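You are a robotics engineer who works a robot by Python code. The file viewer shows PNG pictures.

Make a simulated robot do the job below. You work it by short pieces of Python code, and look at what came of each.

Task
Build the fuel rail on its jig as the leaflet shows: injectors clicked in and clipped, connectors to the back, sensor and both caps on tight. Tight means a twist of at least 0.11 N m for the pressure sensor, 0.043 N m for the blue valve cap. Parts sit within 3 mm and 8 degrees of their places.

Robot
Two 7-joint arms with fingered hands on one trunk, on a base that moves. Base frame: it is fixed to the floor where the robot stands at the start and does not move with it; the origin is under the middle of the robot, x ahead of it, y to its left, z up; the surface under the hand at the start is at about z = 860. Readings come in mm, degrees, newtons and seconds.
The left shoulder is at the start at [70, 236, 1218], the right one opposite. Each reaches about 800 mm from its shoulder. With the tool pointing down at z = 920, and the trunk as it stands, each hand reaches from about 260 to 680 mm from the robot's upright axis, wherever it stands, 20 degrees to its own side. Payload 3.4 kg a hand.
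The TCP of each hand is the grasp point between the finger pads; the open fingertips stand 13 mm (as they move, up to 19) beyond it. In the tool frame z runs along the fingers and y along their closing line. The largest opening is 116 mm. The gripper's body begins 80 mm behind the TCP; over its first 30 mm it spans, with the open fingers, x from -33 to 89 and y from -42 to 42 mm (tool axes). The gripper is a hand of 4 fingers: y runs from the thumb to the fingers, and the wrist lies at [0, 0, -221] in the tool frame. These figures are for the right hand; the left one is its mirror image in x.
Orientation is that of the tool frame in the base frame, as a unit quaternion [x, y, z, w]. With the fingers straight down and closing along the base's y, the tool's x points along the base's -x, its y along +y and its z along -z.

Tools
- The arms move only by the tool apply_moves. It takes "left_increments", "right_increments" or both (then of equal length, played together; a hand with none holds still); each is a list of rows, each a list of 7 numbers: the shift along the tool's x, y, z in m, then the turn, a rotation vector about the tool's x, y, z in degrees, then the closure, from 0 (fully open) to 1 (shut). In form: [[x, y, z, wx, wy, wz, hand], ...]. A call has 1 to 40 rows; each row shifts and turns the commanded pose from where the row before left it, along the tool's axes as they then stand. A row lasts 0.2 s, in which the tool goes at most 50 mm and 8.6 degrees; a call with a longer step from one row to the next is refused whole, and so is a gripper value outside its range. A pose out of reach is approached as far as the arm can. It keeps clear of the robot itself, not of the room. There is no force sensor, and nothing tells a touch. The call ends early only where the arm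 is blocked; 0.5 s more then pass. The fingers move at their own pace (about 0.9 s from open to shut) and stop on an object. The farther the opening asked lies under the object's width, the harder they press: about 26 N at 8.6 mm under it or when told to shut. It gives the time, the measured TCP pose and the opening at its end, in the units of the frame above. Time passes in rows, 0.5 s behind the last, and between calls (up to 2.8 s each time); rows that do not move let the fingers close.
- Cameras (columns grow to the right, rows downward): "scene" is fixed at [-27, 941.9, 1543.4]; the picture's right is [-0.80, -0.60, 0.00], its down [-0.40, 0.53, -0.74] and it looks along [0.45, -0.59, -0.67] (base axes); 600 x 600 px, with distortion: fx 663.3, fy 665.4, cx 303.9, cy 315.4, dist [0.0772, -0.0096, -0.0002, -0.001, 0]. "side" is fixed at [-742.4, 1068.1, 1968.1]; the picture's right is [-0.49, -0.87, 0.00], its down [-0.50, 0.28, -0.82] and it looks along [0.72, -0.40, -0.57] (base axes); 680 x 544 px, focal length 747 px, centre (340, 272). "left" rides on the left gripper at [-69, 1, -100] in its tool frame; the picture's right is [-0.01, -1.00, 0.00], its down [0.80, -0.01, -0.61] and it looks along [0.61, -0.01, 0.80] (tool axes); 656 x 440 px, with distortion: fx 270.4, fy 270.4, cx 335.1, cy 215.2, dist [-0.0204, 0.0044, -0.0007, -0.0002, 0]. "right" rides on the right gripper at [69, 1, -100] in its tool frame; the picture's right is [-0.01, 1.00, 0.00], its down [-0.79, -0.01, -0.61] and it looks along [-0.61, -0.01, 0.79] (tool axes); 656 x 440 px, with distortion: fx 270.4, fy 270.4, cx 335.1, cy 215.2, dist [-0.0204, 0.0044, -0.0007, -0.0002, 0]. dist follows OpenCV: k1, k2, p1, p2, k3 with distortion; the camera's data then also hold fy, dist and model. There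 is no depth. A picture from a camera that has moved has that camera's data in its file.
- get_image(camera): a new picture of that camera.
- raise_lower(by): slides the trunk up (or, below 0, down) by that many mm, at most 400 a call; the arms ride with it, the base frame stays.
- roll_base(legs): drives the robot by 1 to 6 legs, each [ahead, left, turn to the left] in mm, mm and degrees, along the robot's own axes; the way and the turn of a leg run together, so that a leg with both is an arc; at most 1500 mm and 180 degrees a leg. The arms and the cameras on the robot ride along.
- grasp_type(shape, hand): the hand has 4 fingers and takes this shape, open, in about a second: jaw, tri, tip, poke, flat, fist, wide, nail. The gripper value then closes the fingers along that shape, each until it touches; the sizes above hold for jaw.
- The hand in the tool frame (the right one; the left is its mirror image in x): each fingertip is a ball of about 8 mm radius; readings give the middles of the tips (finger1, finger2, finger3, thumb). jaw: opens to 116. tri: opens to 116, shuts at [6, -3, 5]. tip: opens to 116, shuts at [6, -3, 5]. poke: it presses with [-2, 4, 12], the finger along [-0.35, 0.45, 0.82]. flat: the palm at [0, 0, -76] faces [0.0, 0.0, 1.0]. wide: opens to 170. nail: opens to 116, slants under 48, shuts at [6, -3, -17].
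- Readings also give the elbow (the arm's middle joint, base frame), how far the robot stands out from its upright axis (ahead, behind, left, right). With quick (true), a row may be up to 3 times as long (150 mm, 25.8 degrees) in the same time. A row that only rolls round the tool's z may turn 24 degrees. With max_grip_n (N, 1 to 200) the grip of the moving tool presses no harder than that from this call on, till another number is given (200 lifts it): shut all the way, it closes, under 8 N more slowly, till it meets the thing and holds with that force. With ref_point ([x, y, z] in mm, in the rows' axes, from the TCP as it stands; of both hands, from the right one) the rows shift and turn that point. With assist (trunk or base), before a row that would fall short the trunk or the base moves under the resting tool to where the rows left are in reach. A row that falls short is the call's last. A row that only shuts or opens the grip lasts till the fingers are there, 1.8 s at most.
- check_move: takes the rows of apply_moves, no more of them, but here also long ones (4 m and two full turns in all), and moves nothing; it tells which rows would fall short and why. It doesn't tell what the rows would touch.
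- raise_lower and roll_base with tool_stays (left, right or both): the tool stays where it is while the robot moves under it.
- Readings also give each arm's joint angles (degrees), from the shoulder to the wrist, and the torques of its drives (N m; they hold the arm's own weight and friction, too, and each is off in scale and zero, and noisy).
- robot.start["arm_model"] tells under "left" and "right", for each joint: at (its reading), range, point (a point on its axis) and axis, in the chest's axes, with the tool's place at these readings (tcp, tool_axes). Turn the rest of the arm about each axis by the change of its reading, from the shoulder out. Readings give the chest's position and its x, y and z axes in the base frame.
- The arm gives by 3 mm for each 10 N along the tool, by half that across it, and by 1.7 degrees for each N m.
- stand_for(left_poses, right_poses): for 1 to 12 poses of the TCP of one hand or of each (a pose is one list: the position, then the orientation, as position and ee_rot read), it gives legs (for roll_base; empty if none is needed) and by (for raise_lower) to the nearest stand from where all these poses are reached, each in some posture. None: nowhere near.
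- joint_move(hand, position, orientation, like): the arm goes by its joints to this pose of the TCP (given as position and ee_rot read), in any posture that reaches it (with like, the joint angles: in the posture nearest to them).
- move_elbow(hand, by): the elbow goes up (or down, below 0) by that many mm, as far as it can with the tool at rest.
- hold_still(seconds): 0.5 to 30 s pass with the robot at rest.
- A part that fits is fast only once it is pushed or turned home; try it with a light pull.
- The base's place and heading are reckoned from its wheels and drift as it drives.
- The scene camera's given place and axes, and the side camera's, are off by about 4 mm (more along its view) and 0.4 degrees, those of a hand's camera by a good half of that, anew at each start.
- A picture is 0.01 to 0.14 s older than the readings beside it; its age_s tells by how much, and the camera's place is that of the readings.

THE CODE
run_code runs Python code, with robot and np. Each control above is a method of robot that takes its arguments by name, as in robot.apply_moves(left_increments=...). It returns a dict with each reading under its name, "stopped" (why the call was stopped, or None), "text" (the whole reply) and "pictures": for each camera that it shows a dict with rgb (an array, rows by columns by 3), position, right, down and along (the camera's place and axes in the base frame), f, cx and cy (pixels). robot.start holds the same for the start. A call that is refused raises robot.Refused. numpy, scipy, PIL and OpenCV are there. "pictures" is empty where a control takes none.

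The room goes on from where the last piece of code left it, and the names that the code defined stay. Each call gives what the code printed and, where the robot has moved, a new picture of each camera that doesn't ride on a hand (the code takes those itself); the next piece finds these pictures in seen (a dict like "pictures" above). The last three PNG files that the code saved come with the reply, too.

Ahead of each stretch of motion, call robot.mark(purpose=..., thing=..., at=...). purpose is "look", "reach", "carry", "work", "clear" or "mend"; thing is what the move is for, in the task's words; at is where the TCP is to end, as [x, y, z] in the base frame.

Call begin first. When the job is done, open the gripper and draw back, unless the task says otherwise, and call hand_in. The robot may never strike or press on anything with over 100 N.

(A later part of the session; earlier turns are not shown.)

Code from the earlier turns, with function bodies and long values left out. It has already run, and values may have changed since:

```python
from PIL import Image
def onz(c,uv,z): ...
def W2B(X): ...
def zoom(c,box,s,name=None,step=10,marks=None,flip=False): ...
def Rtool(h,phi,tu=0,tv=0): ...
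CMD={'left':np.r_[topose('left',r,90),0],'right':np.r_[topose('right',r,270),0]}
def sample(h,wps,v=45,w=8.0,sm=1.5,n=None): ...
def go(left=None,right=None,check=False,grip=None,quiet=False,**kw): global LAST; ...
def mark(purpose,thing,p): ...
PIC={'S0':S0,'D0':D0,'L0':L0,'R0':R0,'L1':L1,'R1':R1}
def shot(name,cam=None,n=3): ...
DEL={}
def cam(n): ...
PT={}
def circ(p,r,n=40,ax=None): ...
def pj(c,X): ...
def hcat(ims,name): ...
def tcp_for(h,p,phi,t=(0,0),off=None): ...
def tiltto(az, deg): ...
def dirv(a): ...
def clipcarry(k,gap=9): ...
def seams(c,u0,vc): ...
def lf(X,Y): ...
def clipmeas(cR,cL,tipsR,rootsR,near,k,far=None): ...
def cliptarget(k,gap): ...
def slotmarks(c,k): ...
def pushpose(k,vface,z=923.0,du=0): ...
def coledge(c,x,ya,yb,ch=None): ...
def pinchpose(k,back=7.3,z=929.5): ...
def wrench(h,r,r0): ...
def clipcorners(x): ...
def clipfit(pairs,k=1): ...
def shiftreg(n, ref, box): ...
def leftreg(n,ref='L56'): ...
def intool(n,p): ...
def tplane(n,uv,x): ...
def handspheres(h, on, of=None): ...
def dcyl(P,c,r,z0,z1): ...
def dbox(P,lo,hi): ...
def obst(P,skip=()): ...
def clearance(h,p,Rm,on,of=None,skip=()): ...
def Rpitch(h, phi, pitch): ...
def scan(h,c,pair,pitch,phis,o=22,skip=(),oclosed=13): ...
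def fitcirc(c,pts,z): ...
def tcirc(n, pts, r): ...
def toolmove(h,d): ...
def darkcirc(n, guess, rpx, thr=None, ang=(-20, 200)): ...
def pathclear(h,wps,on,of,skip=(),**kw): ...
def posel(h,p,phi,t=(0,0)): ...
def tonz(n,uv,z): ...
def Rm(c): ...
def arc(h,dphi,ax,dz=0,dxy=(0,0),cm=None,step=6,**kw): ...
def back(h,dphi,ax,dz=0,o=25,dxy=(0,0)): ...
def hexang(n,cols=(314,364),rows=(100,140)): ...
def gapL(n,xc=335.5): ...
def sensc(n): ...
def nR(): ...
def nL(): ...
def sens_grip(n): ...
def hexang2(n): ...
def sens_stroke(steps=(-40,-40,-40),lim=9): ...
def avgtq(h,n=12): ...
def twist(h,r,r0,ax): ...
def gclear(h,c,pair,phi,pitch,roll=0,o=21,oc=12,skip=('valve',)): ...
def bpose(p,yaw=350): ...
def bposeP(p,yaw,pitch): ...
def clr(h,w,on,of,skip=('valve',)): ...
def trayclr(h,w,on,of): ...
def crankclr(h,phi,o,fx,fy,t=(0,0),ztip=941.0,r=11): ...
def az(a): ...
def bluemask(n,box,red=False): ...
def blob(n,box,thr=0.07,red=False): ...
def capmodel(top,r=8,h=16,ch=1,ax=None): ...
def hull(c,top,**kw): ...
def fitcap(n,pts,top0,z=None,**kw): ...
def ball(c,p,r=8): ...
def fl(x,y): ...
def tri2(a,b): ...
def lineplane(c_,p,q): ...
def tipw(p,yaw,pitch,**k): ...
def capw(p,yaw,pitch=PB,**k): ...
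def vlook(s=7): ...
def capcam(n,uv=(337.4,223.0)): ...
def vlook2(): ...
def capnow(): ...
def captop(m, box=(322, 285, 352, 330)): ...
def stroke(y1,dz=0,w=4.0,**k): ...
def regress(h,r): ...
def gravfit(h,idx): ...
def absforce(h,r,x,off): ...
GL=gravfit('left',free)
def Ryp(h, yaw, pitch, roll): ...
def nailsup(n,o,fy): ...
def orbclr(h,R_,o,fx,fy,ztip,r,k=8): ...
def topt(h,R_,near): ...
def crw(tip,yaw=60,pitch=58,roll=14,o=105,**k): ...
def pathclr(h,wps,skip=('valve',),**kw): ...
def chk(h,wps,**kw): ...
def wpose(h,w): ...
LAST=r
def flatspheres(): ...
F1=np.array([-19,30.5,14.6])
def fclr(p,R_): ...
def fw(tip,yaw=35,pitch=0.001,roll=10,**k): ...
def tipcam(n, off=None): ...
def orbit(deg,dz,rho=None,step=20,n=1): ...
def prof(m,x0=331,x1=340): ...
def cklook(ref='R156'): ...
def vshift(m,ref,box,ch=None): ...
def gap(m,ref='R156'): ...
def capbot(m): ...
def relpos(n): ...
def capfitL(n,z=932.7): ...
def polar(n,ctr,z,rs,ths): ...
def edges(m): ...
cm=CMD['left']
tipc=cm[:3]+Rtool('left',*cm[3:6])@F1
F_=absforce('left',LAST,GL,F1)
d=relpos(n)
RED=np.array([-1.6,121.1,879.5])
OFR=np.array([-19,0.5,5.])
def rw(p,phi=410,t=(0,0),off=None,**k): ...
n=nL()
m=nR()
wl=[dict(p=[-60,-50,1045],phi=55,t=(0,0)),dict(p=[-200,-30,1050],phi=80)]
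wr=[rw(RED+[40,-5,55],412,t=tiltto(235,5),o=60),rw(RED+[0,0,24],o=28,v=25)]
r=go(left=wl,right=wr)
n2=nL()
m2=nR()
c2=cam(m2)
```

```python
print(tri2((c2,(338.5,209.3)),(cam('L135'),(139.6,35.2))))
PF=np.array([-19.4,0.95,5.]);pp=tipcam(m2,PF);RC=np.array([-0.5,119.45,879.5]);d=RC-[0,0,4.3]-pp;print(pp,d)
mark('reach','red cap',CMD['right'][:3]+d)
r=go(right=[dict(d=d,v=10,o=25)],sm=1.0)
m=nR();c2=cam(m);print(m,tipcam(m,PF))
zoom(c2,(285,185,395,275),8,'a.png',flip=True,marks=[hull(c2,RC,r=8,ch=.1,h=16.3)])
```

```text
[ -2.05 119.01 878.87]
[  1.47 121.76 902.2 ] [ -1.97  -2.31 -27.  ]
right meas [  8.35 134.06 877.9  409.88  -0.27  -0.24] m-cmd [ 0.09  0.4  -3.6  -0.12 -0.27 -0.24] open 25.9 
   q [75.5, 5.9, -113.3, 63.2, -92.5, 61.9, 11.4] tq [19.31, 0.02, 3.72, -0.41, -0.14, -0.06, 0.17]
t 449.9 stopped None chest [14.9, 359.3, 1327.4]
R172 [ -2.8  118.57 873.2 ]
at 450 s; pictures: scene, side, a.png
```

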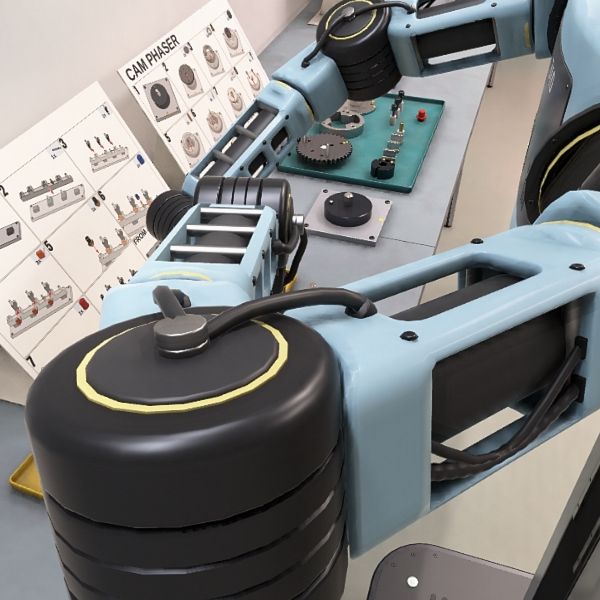

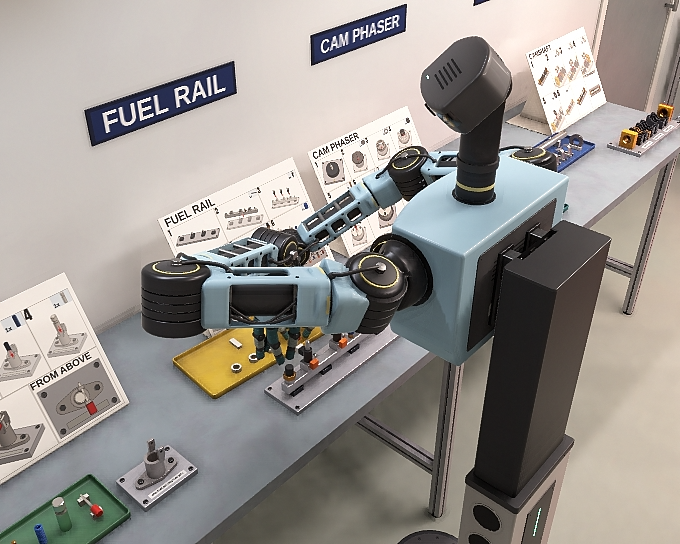

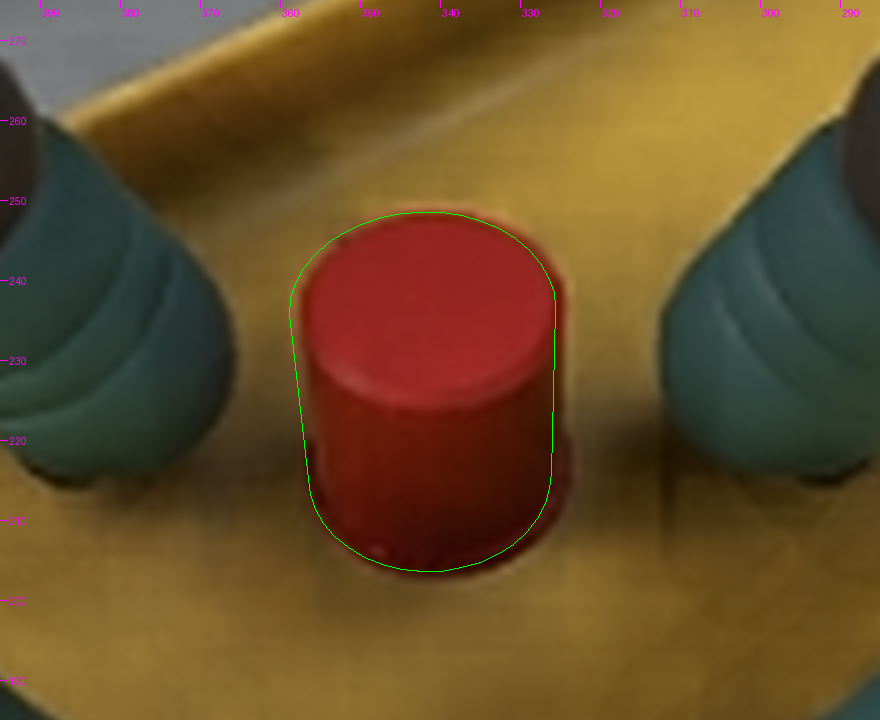

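```python
r=go(right=[dict(d=az(50)*0.9+az(320)*0.5+[0,0,0.5],n=1,o=23),dict(o=9,n=3),dict(d=[0,0,0],n=1)],sm=0.6)
ma=nR();print(ma,r['right_fingertips'],tipcam(ma,PF))
mark('carry','red cap',[160,12,940])
r=go(right=[dict(d=[0,0,8],v=6),dict(d=[12,-3,25],v=16)],sm=1.0)
m=nR();print(m,r['right_fingertips'])
hcat([zoom(cam(k),(295,190,385,270),8,flip=True) for k in (ma,m)],'a.png')
```

```text
right meas [  8.64 134.91 879.6  409.88  -0.27  -0.24] m-cmd [-0.58  0.88 -2.4  -0.12 -0.27 -0.24] open 15.7 
   q [75.6, 6.0, -113.3, 63.1, -92.5, 61.9, 11.2] tq [18.5, -0.41, 3.84, -0.68, -0.06, 0.01, 0.14]
t 456.7 stopped None chest [14.9, 359.3, 1327.4]
R173 [[18.7, 3.8, -0.6], [-19.0, 12.9, 2.8], [-19.1, -11.9, 3.3], [18.5, -7.6, 0.9]] [ -3.02 119.79 873.47]
right meas [ 21.21 132.43 913.1  409.88  -0.07  -0.36] m-cmd [-0.01  1.4  -1.9  -0.12 -0.07 -0.36] open 15.7 
   q [80.2, 11.1, -112.4, 72.0, -92.2, 64.2, 13.8] tq [19.34, 0.04, 4.77, -0.55, 0.05, 0.13, 0.1]
t 458.7 stopped None chest [15.0, 359.1, 1327.4]
R174 [[18.7, 3.8, -0.6], [-19.0, 12.9, 2.8], [-19.9, -12.2, 2.1], [18.5, -7.6, 0.9]]
at 459 s; pictures: scene, side, a.png
```

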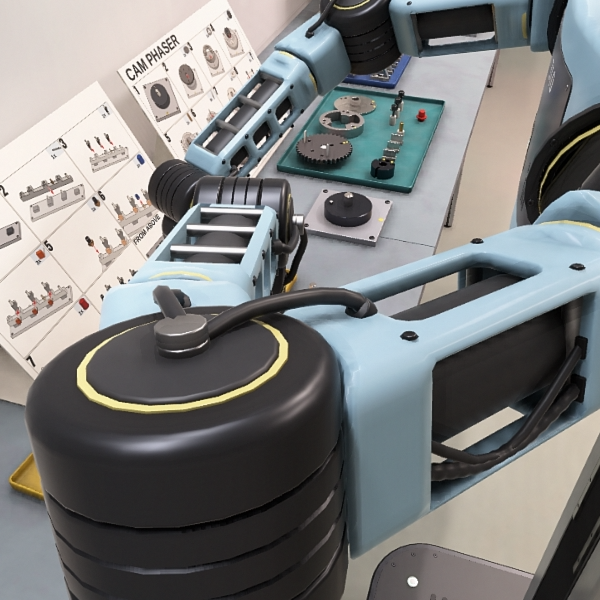

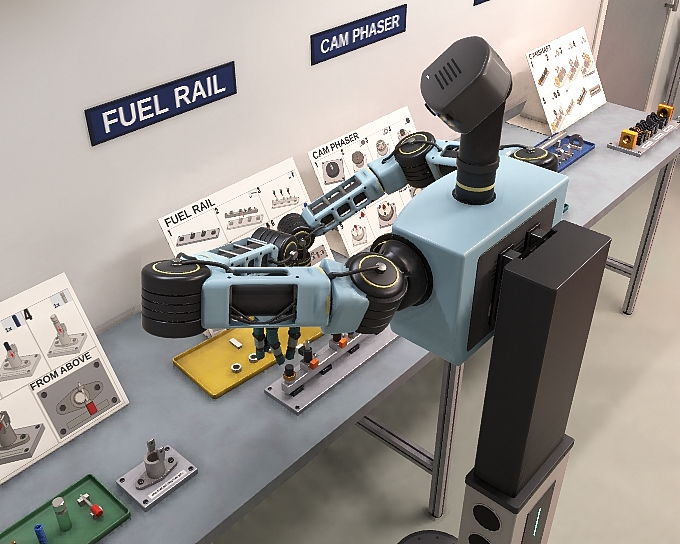

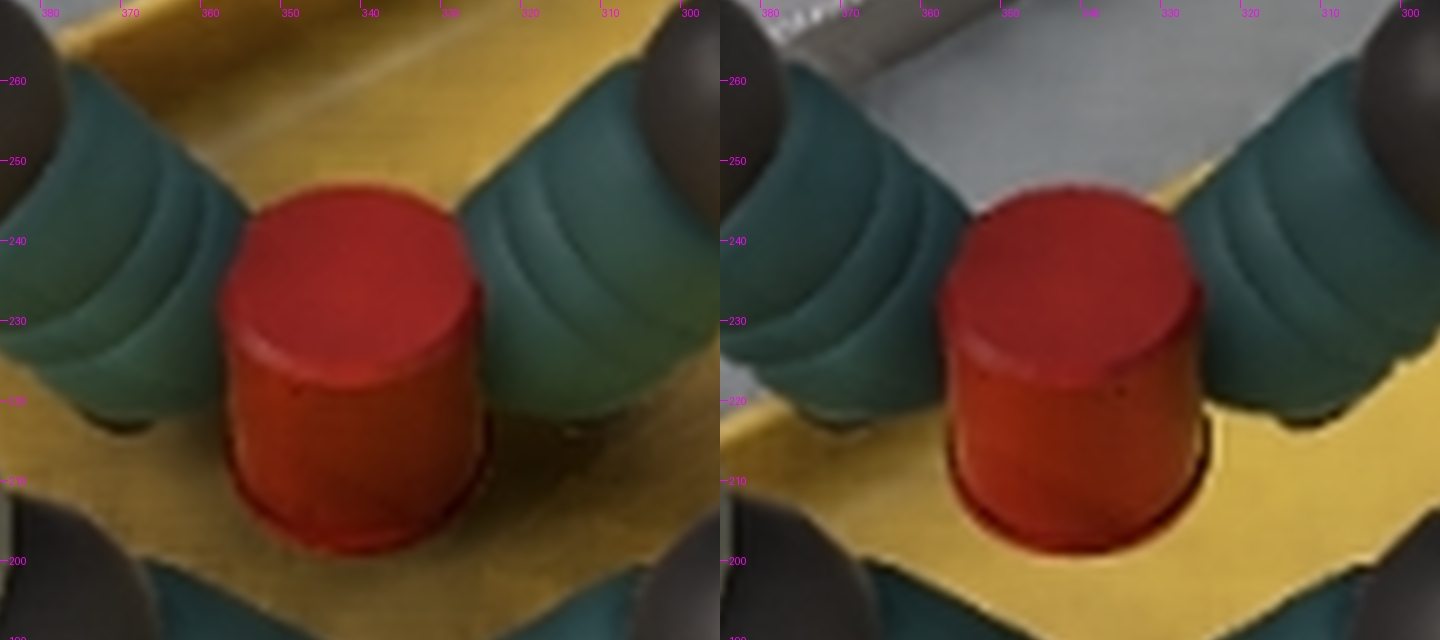

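```python
RT=tonz('R174',(341.2,234.6),0.1);RB_=tonz('R174',(340.5,213.4),16.4);print(RT,RB_)
RO=np.r_[(RT[:2]+RB_[:2])/2,16.4]   # cap mouth in the tool frame
INL=np.array([147.3,-2.8,927.8]);BR=np.array([-0.3,-1.0,2.4])
wr=[rw([90,85,935],off=RO),rw([146,25,952],off=RO),rw(INL+BR+[0,0,13],off=RO,v=18)]
print([round(clearance('right',q[:3],Rtool('right',*q[3:6]),-3,10)[0],1) for q in sample('right',wr)],clr('right',rw(INL-[0,0,14],off=RO),24,24,('inlet',)),chk('right',wr))
mark('carry','red cap',rw(INL-[0,0,12],off=RO)['p'])
r=go(right=wr)
m=nR();c2=cam(m);print(m,tipcam(m,RO))
zoom(c2,(300,165,380,255),10,'a.png',flip=True,marks=[pj(c2,circ(INL,4.7))])
Image.fromarray(PIC[m]['rgb'][::-1,::-1]).resize((1312,880),Image.LANCZOS).save('b.png')
```

```text
[-17.14   1.75   0.1 ] [-16.58   1.68  16.4 ]
[np.float64(46.9), np.float64(39.2), np.float64(31.8), np.float64(23.6), np.float64(19.6), np.float64(20.9), np.float64(17.1), np.float64(16.1)] (np.float64(3.4344748412374226), 'con3') every row is in reach
right meas [154.74  10.49 959.4  409.77  -0.33  -0.34] m-cmd [-1.79  0.28 -0.2  -0.23 -0.33 -0.34] open 15.7 
   q [92.4, 47.5, -121.2, 121.0, -104.7, 64.4, 26.9] tq [13.12, -0.31, 4.6, -0.05, -0.05, 0.0, 0.15]
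t 463.9 stopped None chest [13.8, 359.2, 1327.1]
R175 [146.42  -4.14 941.89]
at 464 s; pictures: scene, side, a.png, b.png
```

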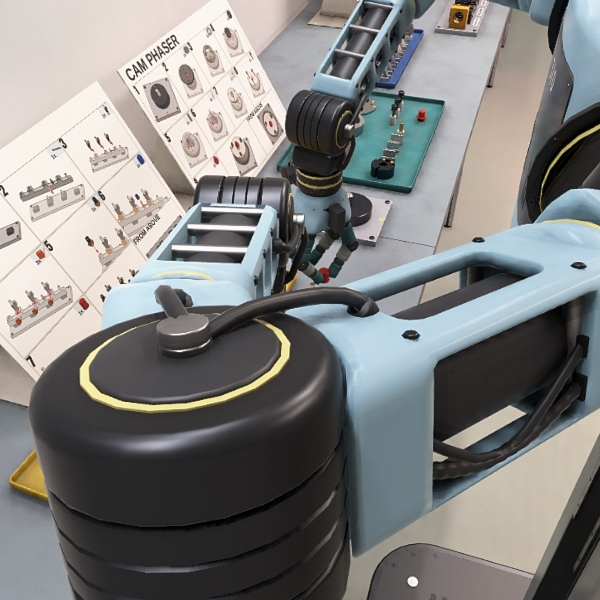

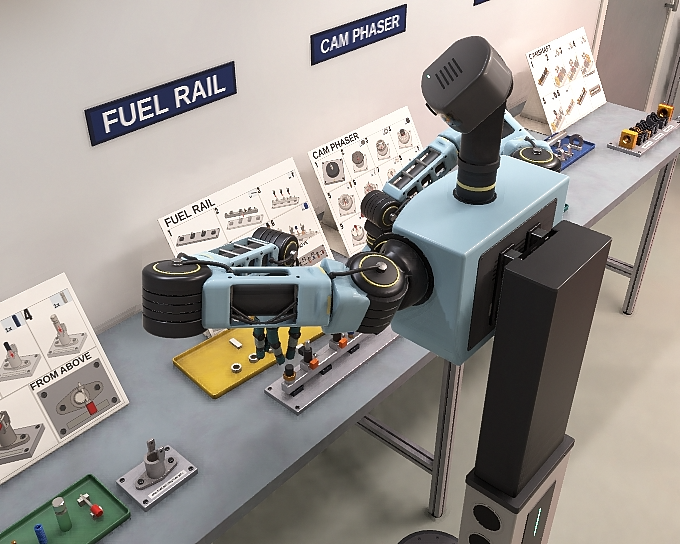

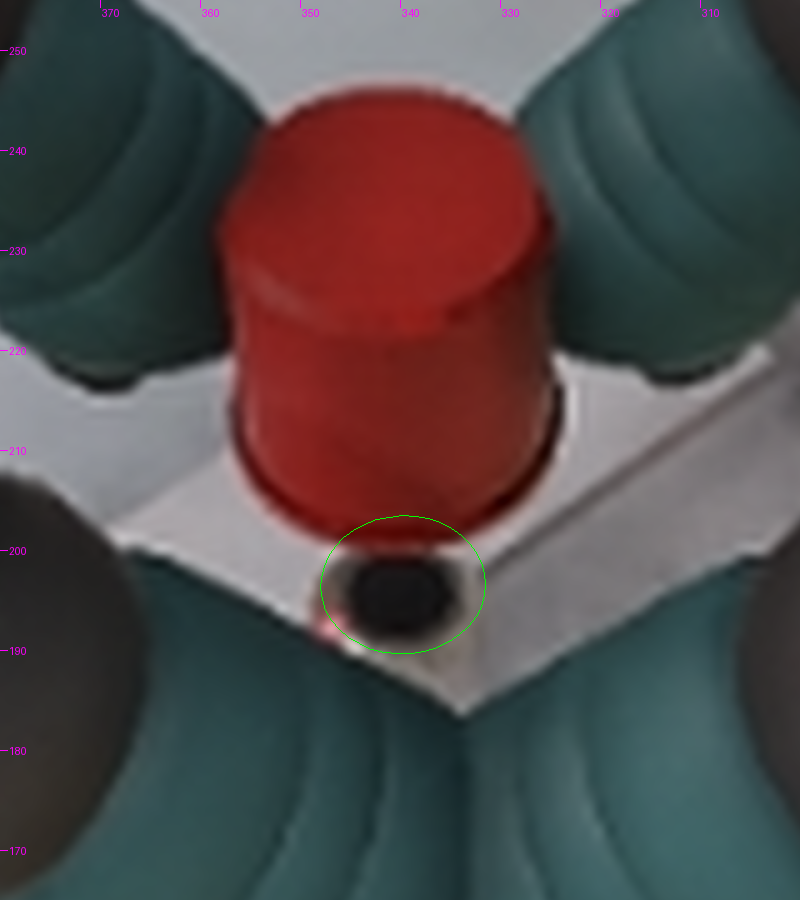

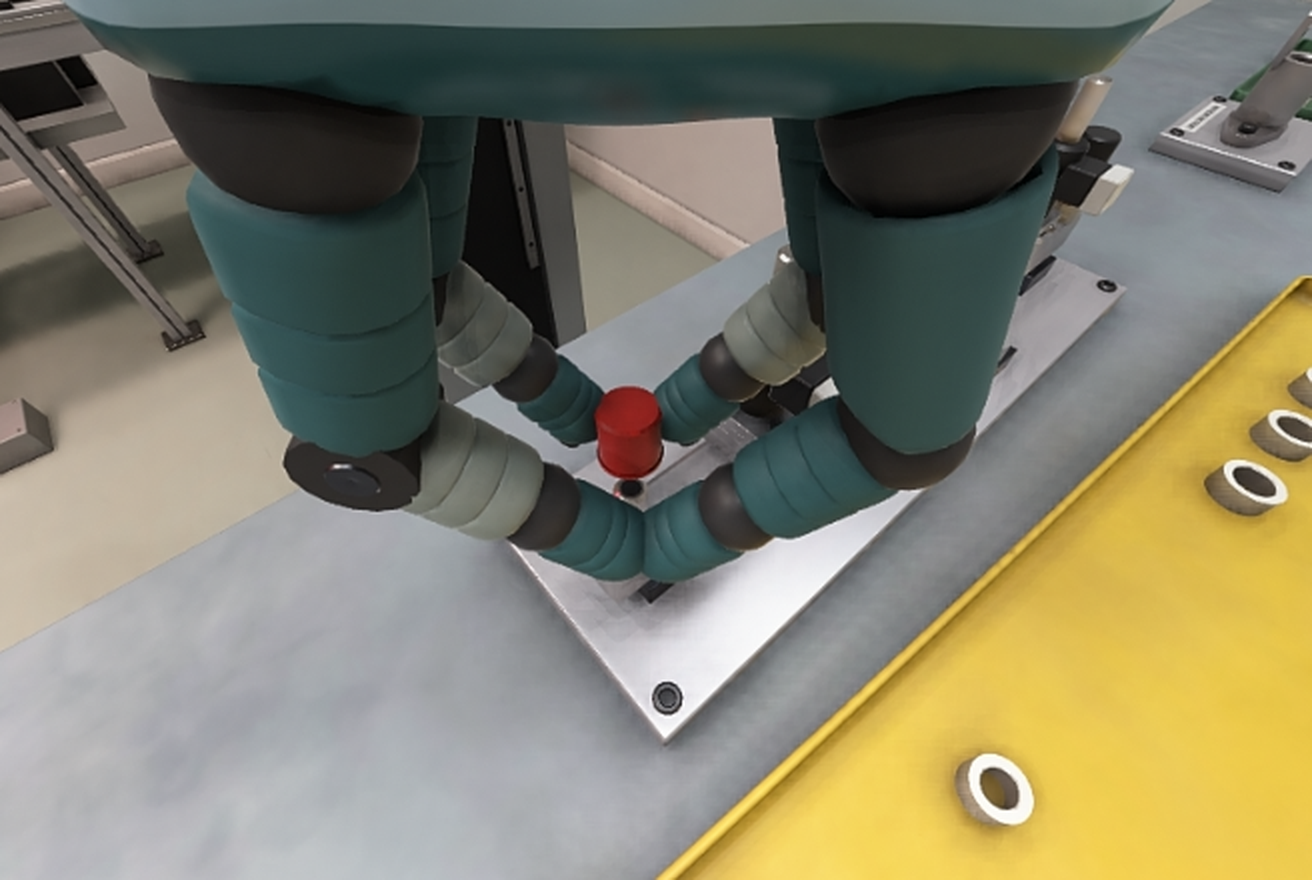

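```python
shot('S8',n=5);cs=cam('S8')
hcat([zoom(cam('S8'),(305,258,345,310),16,marks=[pj(cs,tipcam(m,RT)),pj(cs,tipcam(m,RO))]),zoom(cam('S7'),(305,258,345,310),16,marks=[pj(cam('S7'),INL)])],'a.png')
print(pj(cs,tipcam(m,RT)),pj(cam('S7'),INL))
hcat([zoom(c2,(310,80,335,105),14,flip=True,marks=[pj(c2,PT['sBR'])]),zoom(c2,(90,285,115,310),14,flip=True,marks=[pj(c2,PT['sBL'])])],'b.png')
```

```text
[324.77 273.7 ] [323.38 289.22]
at 467 s; pictures: a.png, b.png
```

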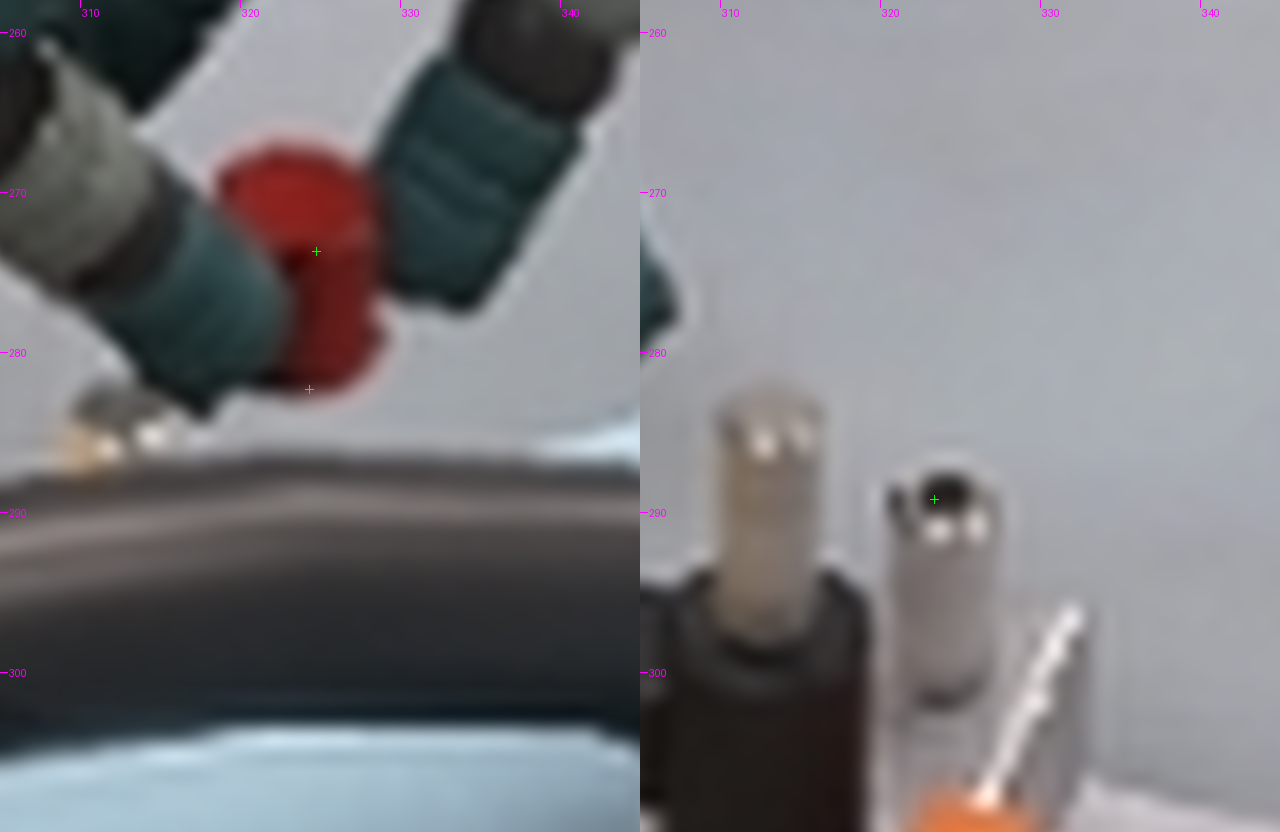

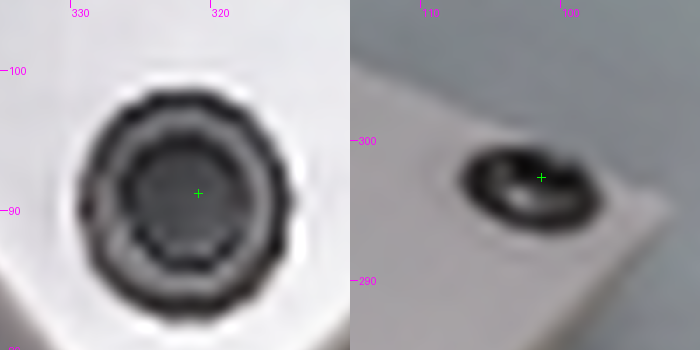

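```python
def tri2e(a,b):
    X=tri2(a,b);return X,(pj(a[0],X)-a[1]).round(2),(pj(b[0],X)-b[1]).round(2)
A_=tri2e((c2,np.array((341.2,234.3))),(cs,np.array((323.7,270.2))));B_=tri2e((c2,np.array((339.8,195.6))),(cs,np.array((323.2,289.0))));print(A_,B_)
dd=A_[0]-B_[0];print(dd,'along tool x',dd@az(50),'side',dd@az(140))
print('single view: cap',tipcam(m,RT),'inlet',W2B(onz(c2,(339.8,195.6),927.8)))
print(pj(cs,INL+[0,0,30])-pj(cs,INL),pj(cs,INL+az(50))-pj(cs,INL),pj(cs,INL+az(140))-pj(cs,INL))
```

```text
(array([148.49,  -1.65, 962.1 ]), array([0.41, 0.17]), array([-0.16,  0.04])) (array([147.8 ,  -2.34, 927.73]), array([ 0.01, -0.02]), array([-0.02, -0.01]))
[ 0.7   0.7  34.37] along tool x 0.9811474796026712 side -0.0869924899531132
single view: cap [146.17  -4.3  958.19] inlet [147.83  -2.3  927.8 ]
[  0.61 -15.98] [-0.37 -0.37] [-0.57  0.23]
at 467 s; pictures: none, as the robot has not moved
```

```python
T4=np.array(PIC[m]['tips']);print(T4,PIC[m]['meas'],[k for k in DEL if k[0]=='S'])
zoom(cs,(285,235,365,300),13,'a.png',marks=[ball(cs,tipcam(m,t_),7.7) for t_ in T4]+[hull(cs,tipcam(m,RT),r=8,h=16.3,ch=.5)])
for k in ('S7','S8'): print(k,PIC[k]['position'],PIC[k]['along'],PIC[k].get('age_s'))
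print(shiftreg('S8','S7',(330,195,390,240)))
```

```text
[[ 18.7   3.8  -0.6]
 [-19.   12.9   2.8]
 [-20.  -11.2   2.3]
 [ 18.5  -7.6   0.9]] [154.74  10.49 959.4  409.77  -0.33  -0.34] []
S7 [ -27.   941.9 1543.4] [ 0.45 -0.59 -0.67] 0.109
S8 [ -27.   941.9 1543.4] [ 0.45 -0.59 -0.67] 0.067
(array([ 0.28, -0.16], dtype=float32), 0.8144340698254415)
at 467 s; pictures: a.png
```

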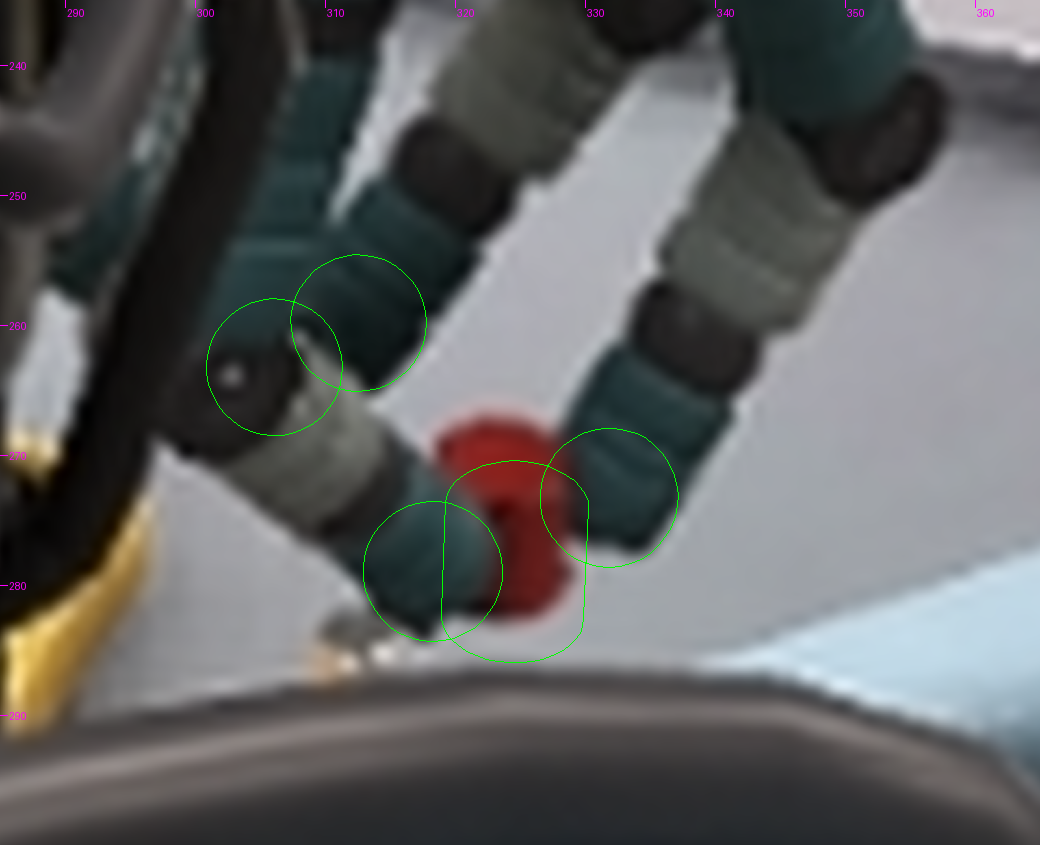

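```python
r=go(right=[dict(d=-az(50)*1.2+[0,0,-14.5],v=7)],sm=1.0);RR0=r
m=nR();c2=cam(m);shot('S9',n=5);cs=cam('S9')
hcat([zoom(c2,(305,170,375,255),9,flip=True),zoom(cs,(305,260,345,300),16)],'a.png')
```

```text
right meas [155.26   8.94 944.4  409.77  -0.33  -0.34] m-cmd [-0.49 -0.36 -0.7  -0.23 -0.33 -0.34] open 15.7 
   q [90.4, 46.8, -121.9, 119.8, -106.6, 63.0, 27.4] tq [13.16, 0.47, 4.26, 0.19, -0.15, -0.03, 0.13]
t 470.1 stopped None chest [13.8, 359.3, 1327.1]
at 471 s; pictures: scene, side, a.png
```

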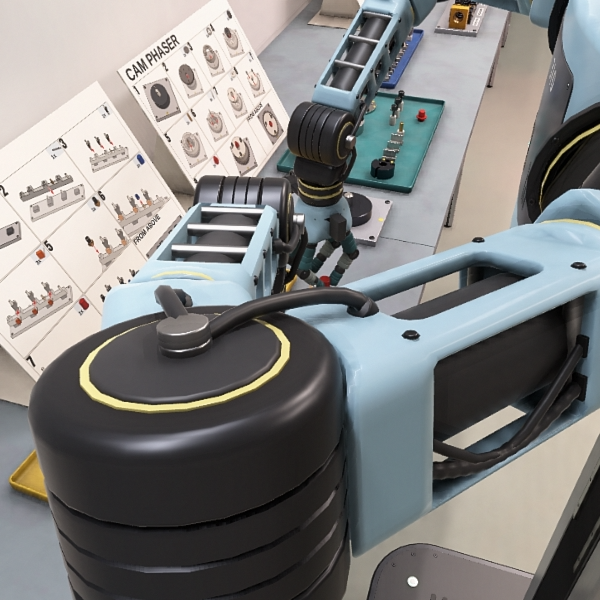

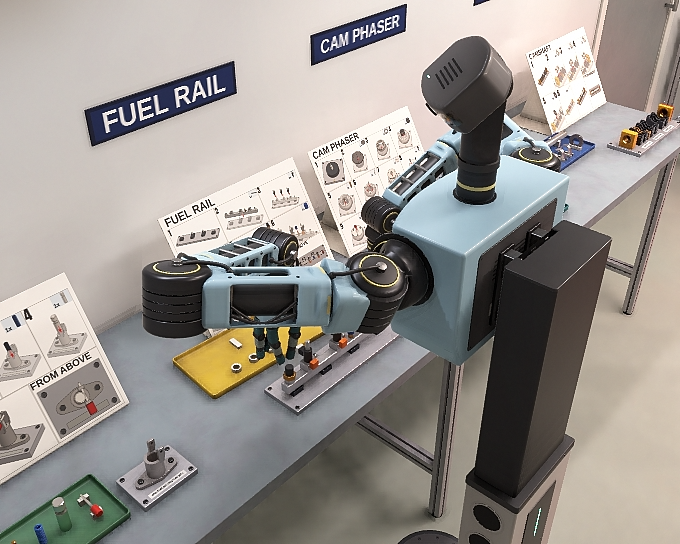

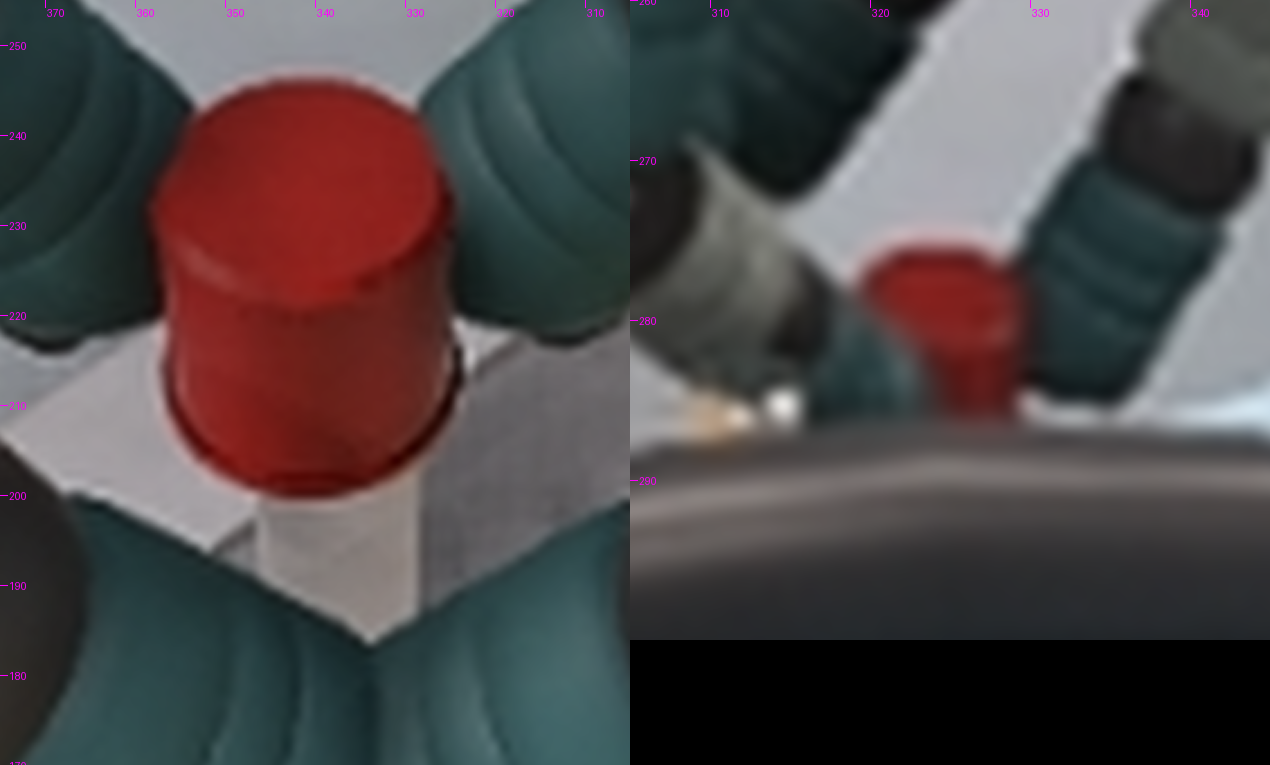

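```python
r=go(right=[dict(d=az(140)*1.4+[0,0,-0.5],v=1.2),dict(d=[0,0,-6],v=2)],sm=1.0)
def rlook():
    m=nR();c2=cam(m);print(m,LAST['right_fingertips'],wrench('right',LAST,RR0),tipcam(m,RT));shot('S10')
    hcat([zoom(c2,(305,170,375,255),9,flip=True),zoom(cam('S10'),(305,260,345,300),16)],'a.png');return m
m=rlook()
```

```text
right meas [154.48  10.05 937.1  409.77  -0.33  -0.34] m-cmd [-0.2  -0.14 -1.5  -0.23 -0.33 -0.34] open 15.7 
   q [89.4, 46.0, -122.1, 118.5, -107.2, 62.4, 27.4] tq [13.33, -0.23, 4.82, -0.07, 0.0, -0.08, 0.07]
t 474.7 stopped None chest [13.8, 359.2, 1327.1]
R177 [[18.7, 3.8, -0.6], [-19.0, 12.9, 2.8], [-20.0, -11.2, 2.3], [18.5, -7.6, 0.9]] (array([-0.34, -0.02,  1.08]), array([-0.11,  0.01,  0.05])) [145.48  -3.47 936.99]
at 476 s; pictures: scene, side, a.png
```

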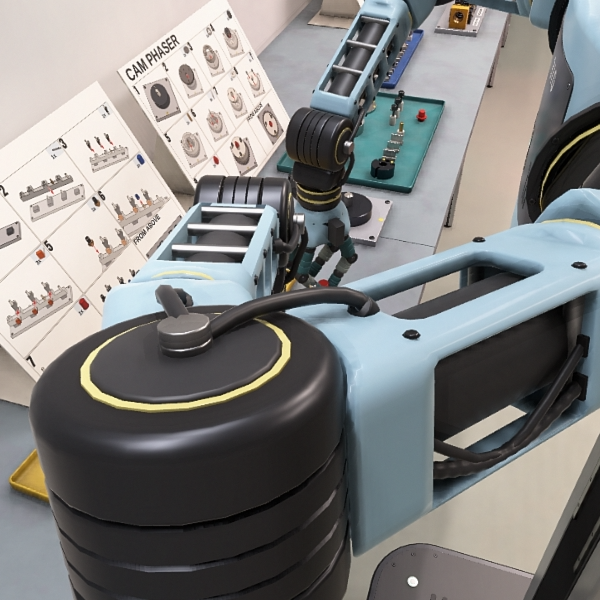

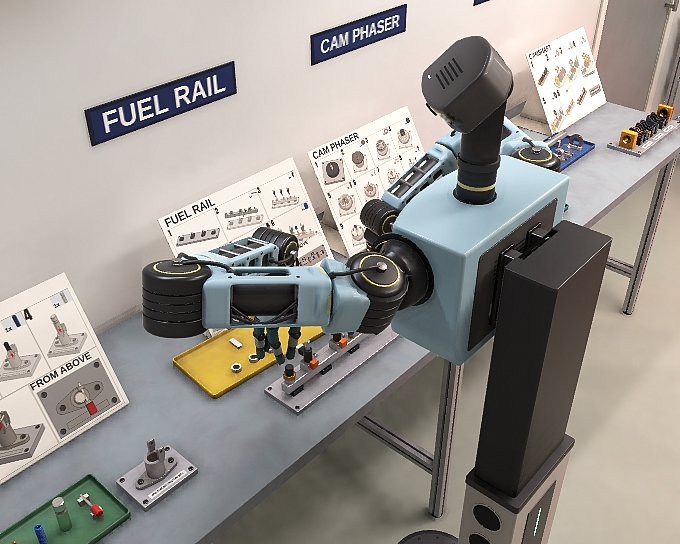

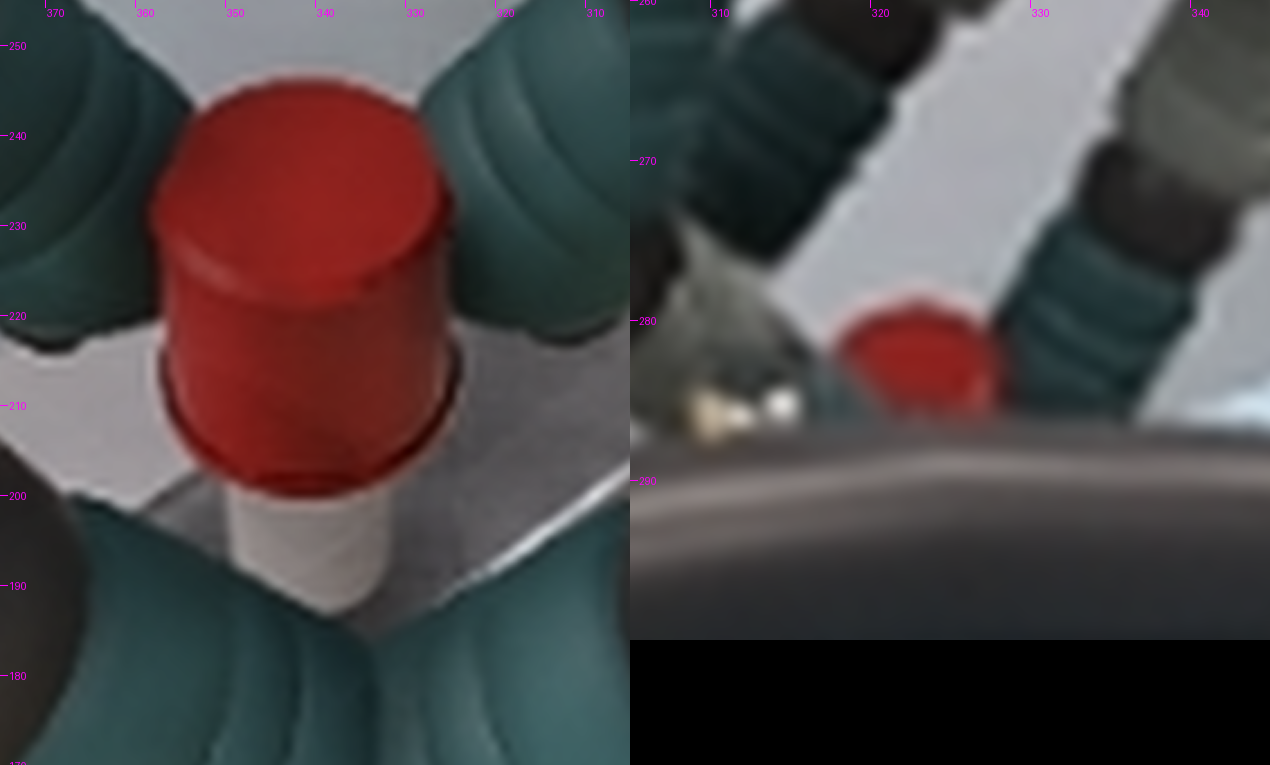

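```python
mark('work','red cap',CMD['right'][:3]+[0,0,-12])
r=go(right=[dict(d=az(320)*0.3+[0,0,-7],v=2.5)],sm=1.0)
m=rlook()
```

```text
right meas [155.3    9.67 931.   409.88  -0.33  -0.34] m-cmd [ 0.39 -0.33 -0.6  -0.12 -0.33 -0.34] open 15.7 
   q [88.4, 45.5, -122.3, 117.6, -108.1, 61.6, 27.6] tq [13.45, 0.3, 4.25, 0.15, -0.22, -0.19, 0.14]
t 476.8 stopped None chest [13.8, 359.1, 1327.1]
R178 [[18.7, 3.8, -0.6], [-19.0, 12.9, 2.8], [-20.0, -11.2, 2.3], [18.5, -7.6, 0.9]] (array([-0.6 ,  0.47, -0.56]), array([ 0.01,  0.  , -0.01])) [146.17  -3.45 929.33]
at 478 s; pictures: scene, side, a.png
```

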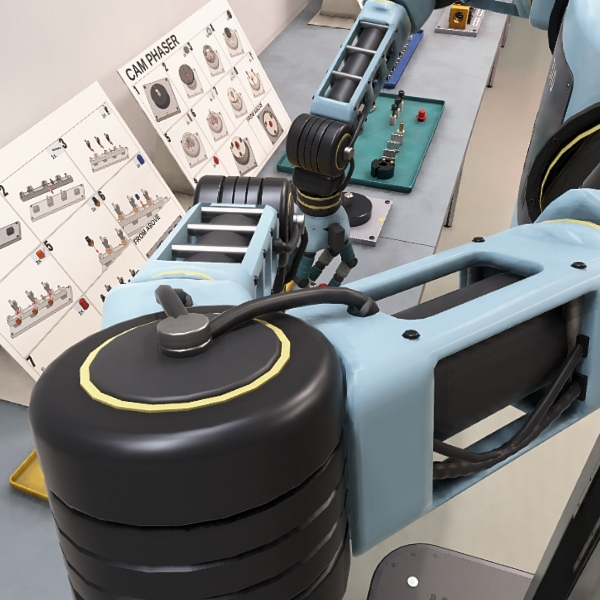

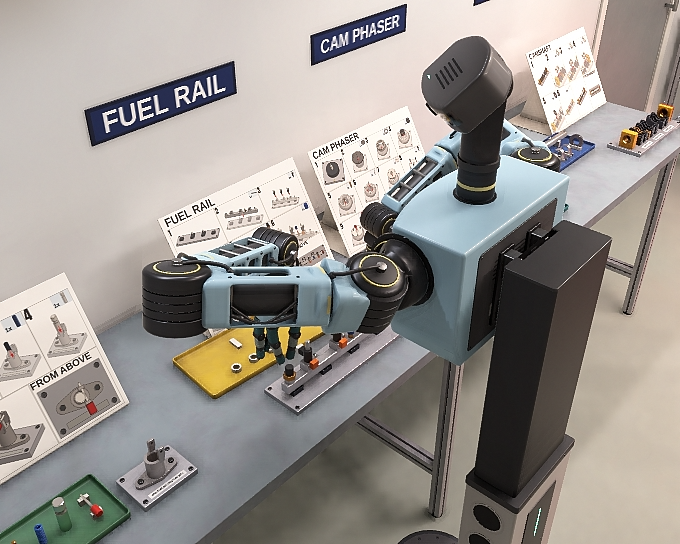

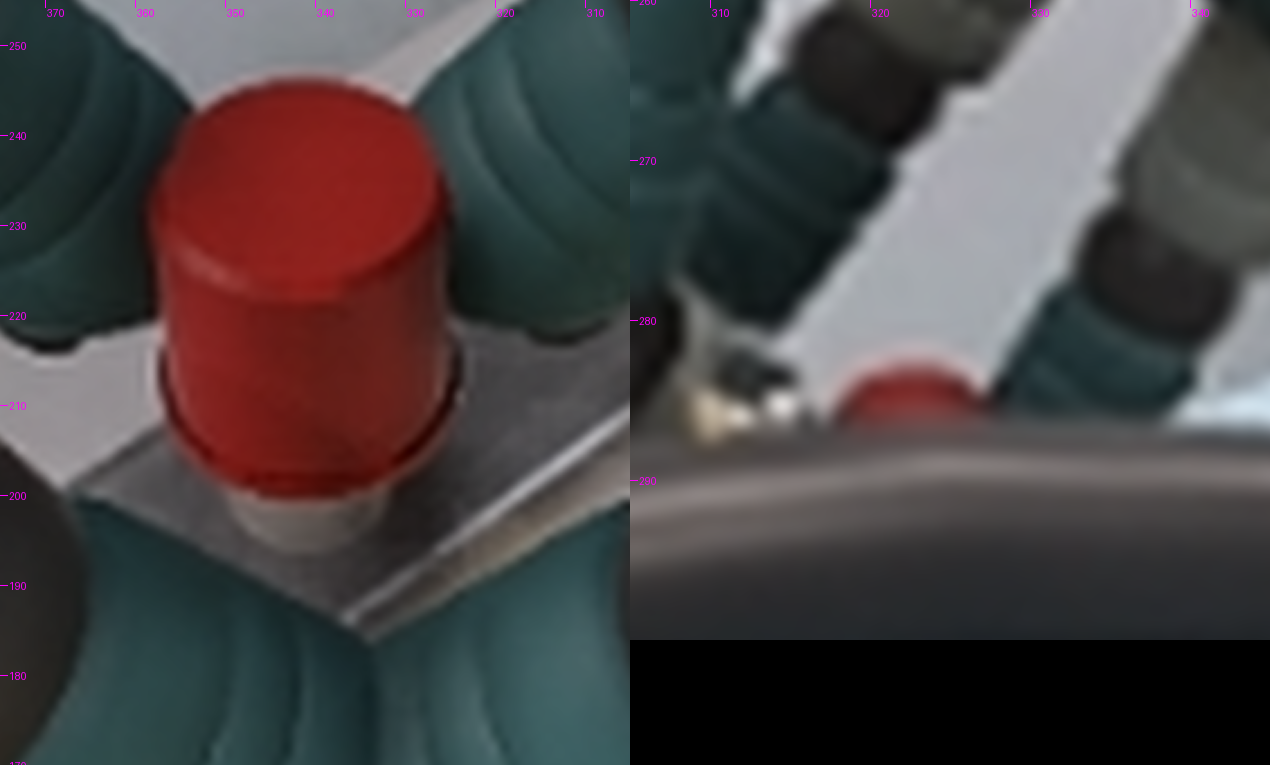

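```python
r=go(right=[dict(d=[0,0,-4.5],v=1.5)],sm=1.0)
m=rlook()
```

```text
right meas [154.32   9.26 926.7  409.77  -0.43  -0.29] m-cmd [-0.59 -0.74 -0.4  -0.23 -0.43 -0.29] open 15.8 
   q [88.0, 45.4, -122.4, 117.4, -108.4, 61.3, 27.7] tq [11.46, -0.55, 3.81, 0.18, 0.11, -0.1, 0.2]
t 481.8 stopped None chest [13.4, 359.1, 1327.1]
R179 [[18.7, 3.8, -0.6], [-19.3, 13.1, 1.7], [-20.0, -11.2, 2.3], [18.5, -7.6, 0.9]] (array([-0.82, -0.83, -2.97]), array([-0.04, -0.04, -0.07])) [145.5   -4.3  927.17]
at 483 s; pictures: scene, side, a.png
```

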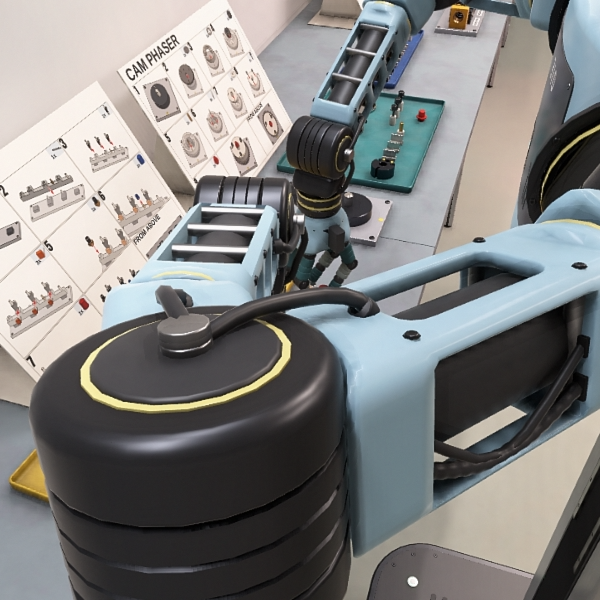

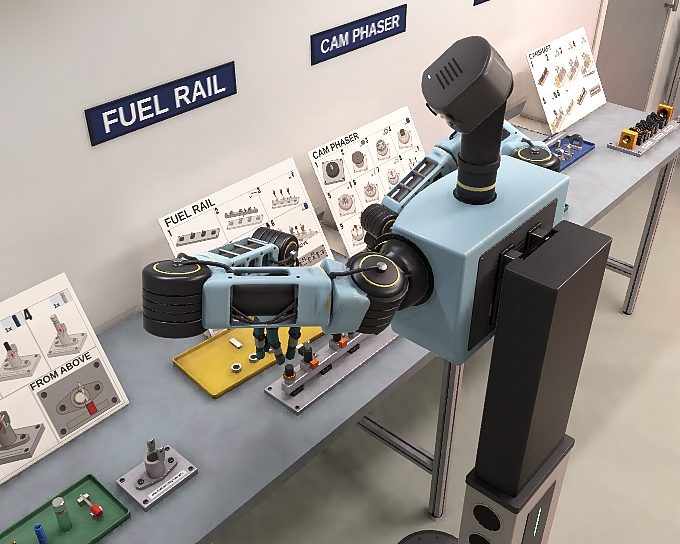

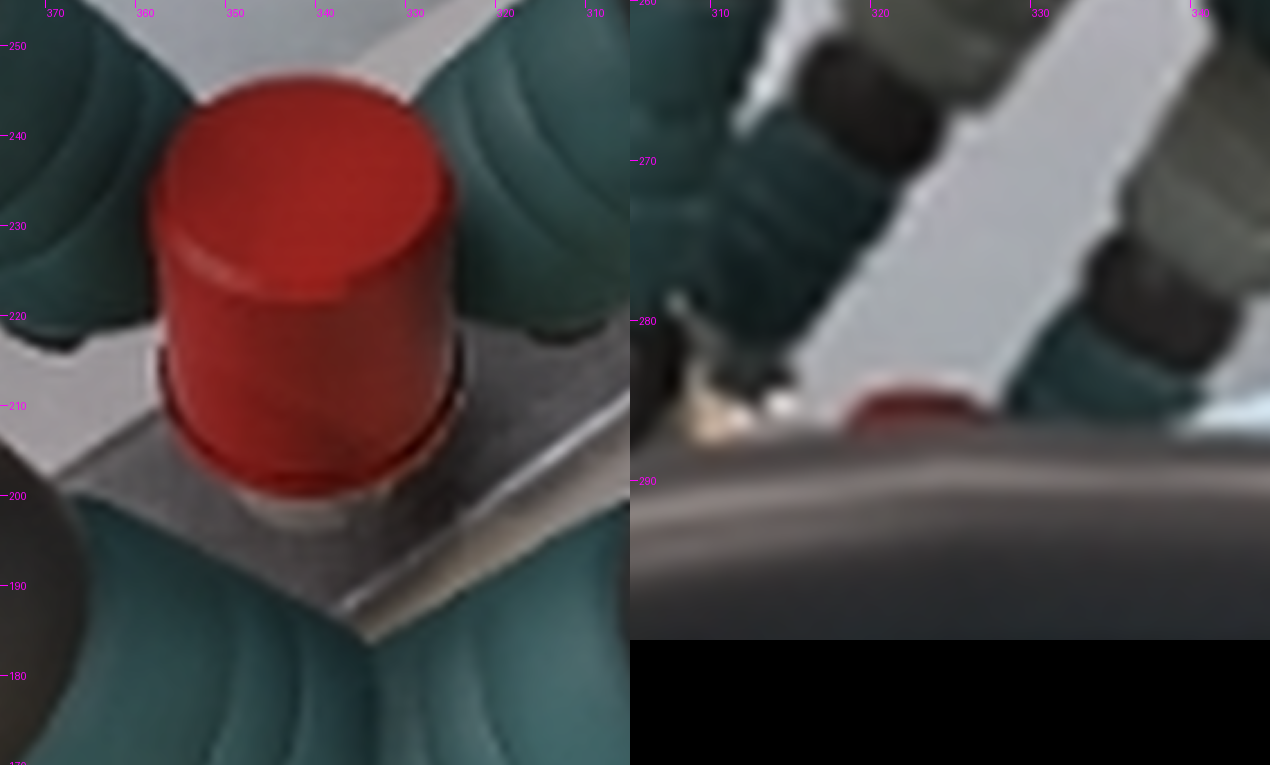

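```python
r=go(right=[dict(d=[0,0,-4.0],v=1.5)],sm=1.0)
m=rlook()
```

```text
right meas [153.5    9.33 925.1  409.88  -0.41  -0.03] m-cmd [-1.42 -0.67  2.   -0.12 -0.41 -0.03] open 15.8 
   q [87.5, 45.2, -122.4, 116.8, -108.4, 60.9, 27.4] tq [10.08, -0.13, 2.29, -0.13, -0.1, -0.17, 0.12]
t 486.8 stopped None chest [13.2, 359.5, 1325.6]
R180 [[18.7, 3.8, -0.6], [-18.2, 11.9, 1.7], [-20.0, -11.2, 2.3], [18.5, -7.6, 0.9]] (array([-0.9 , -0.29, -8.96]), array([ 0.01, -0.03,  0.01])) [144.39  -4.44 924.3 ]
at 488 s; pictures: scene, side, a.png
```

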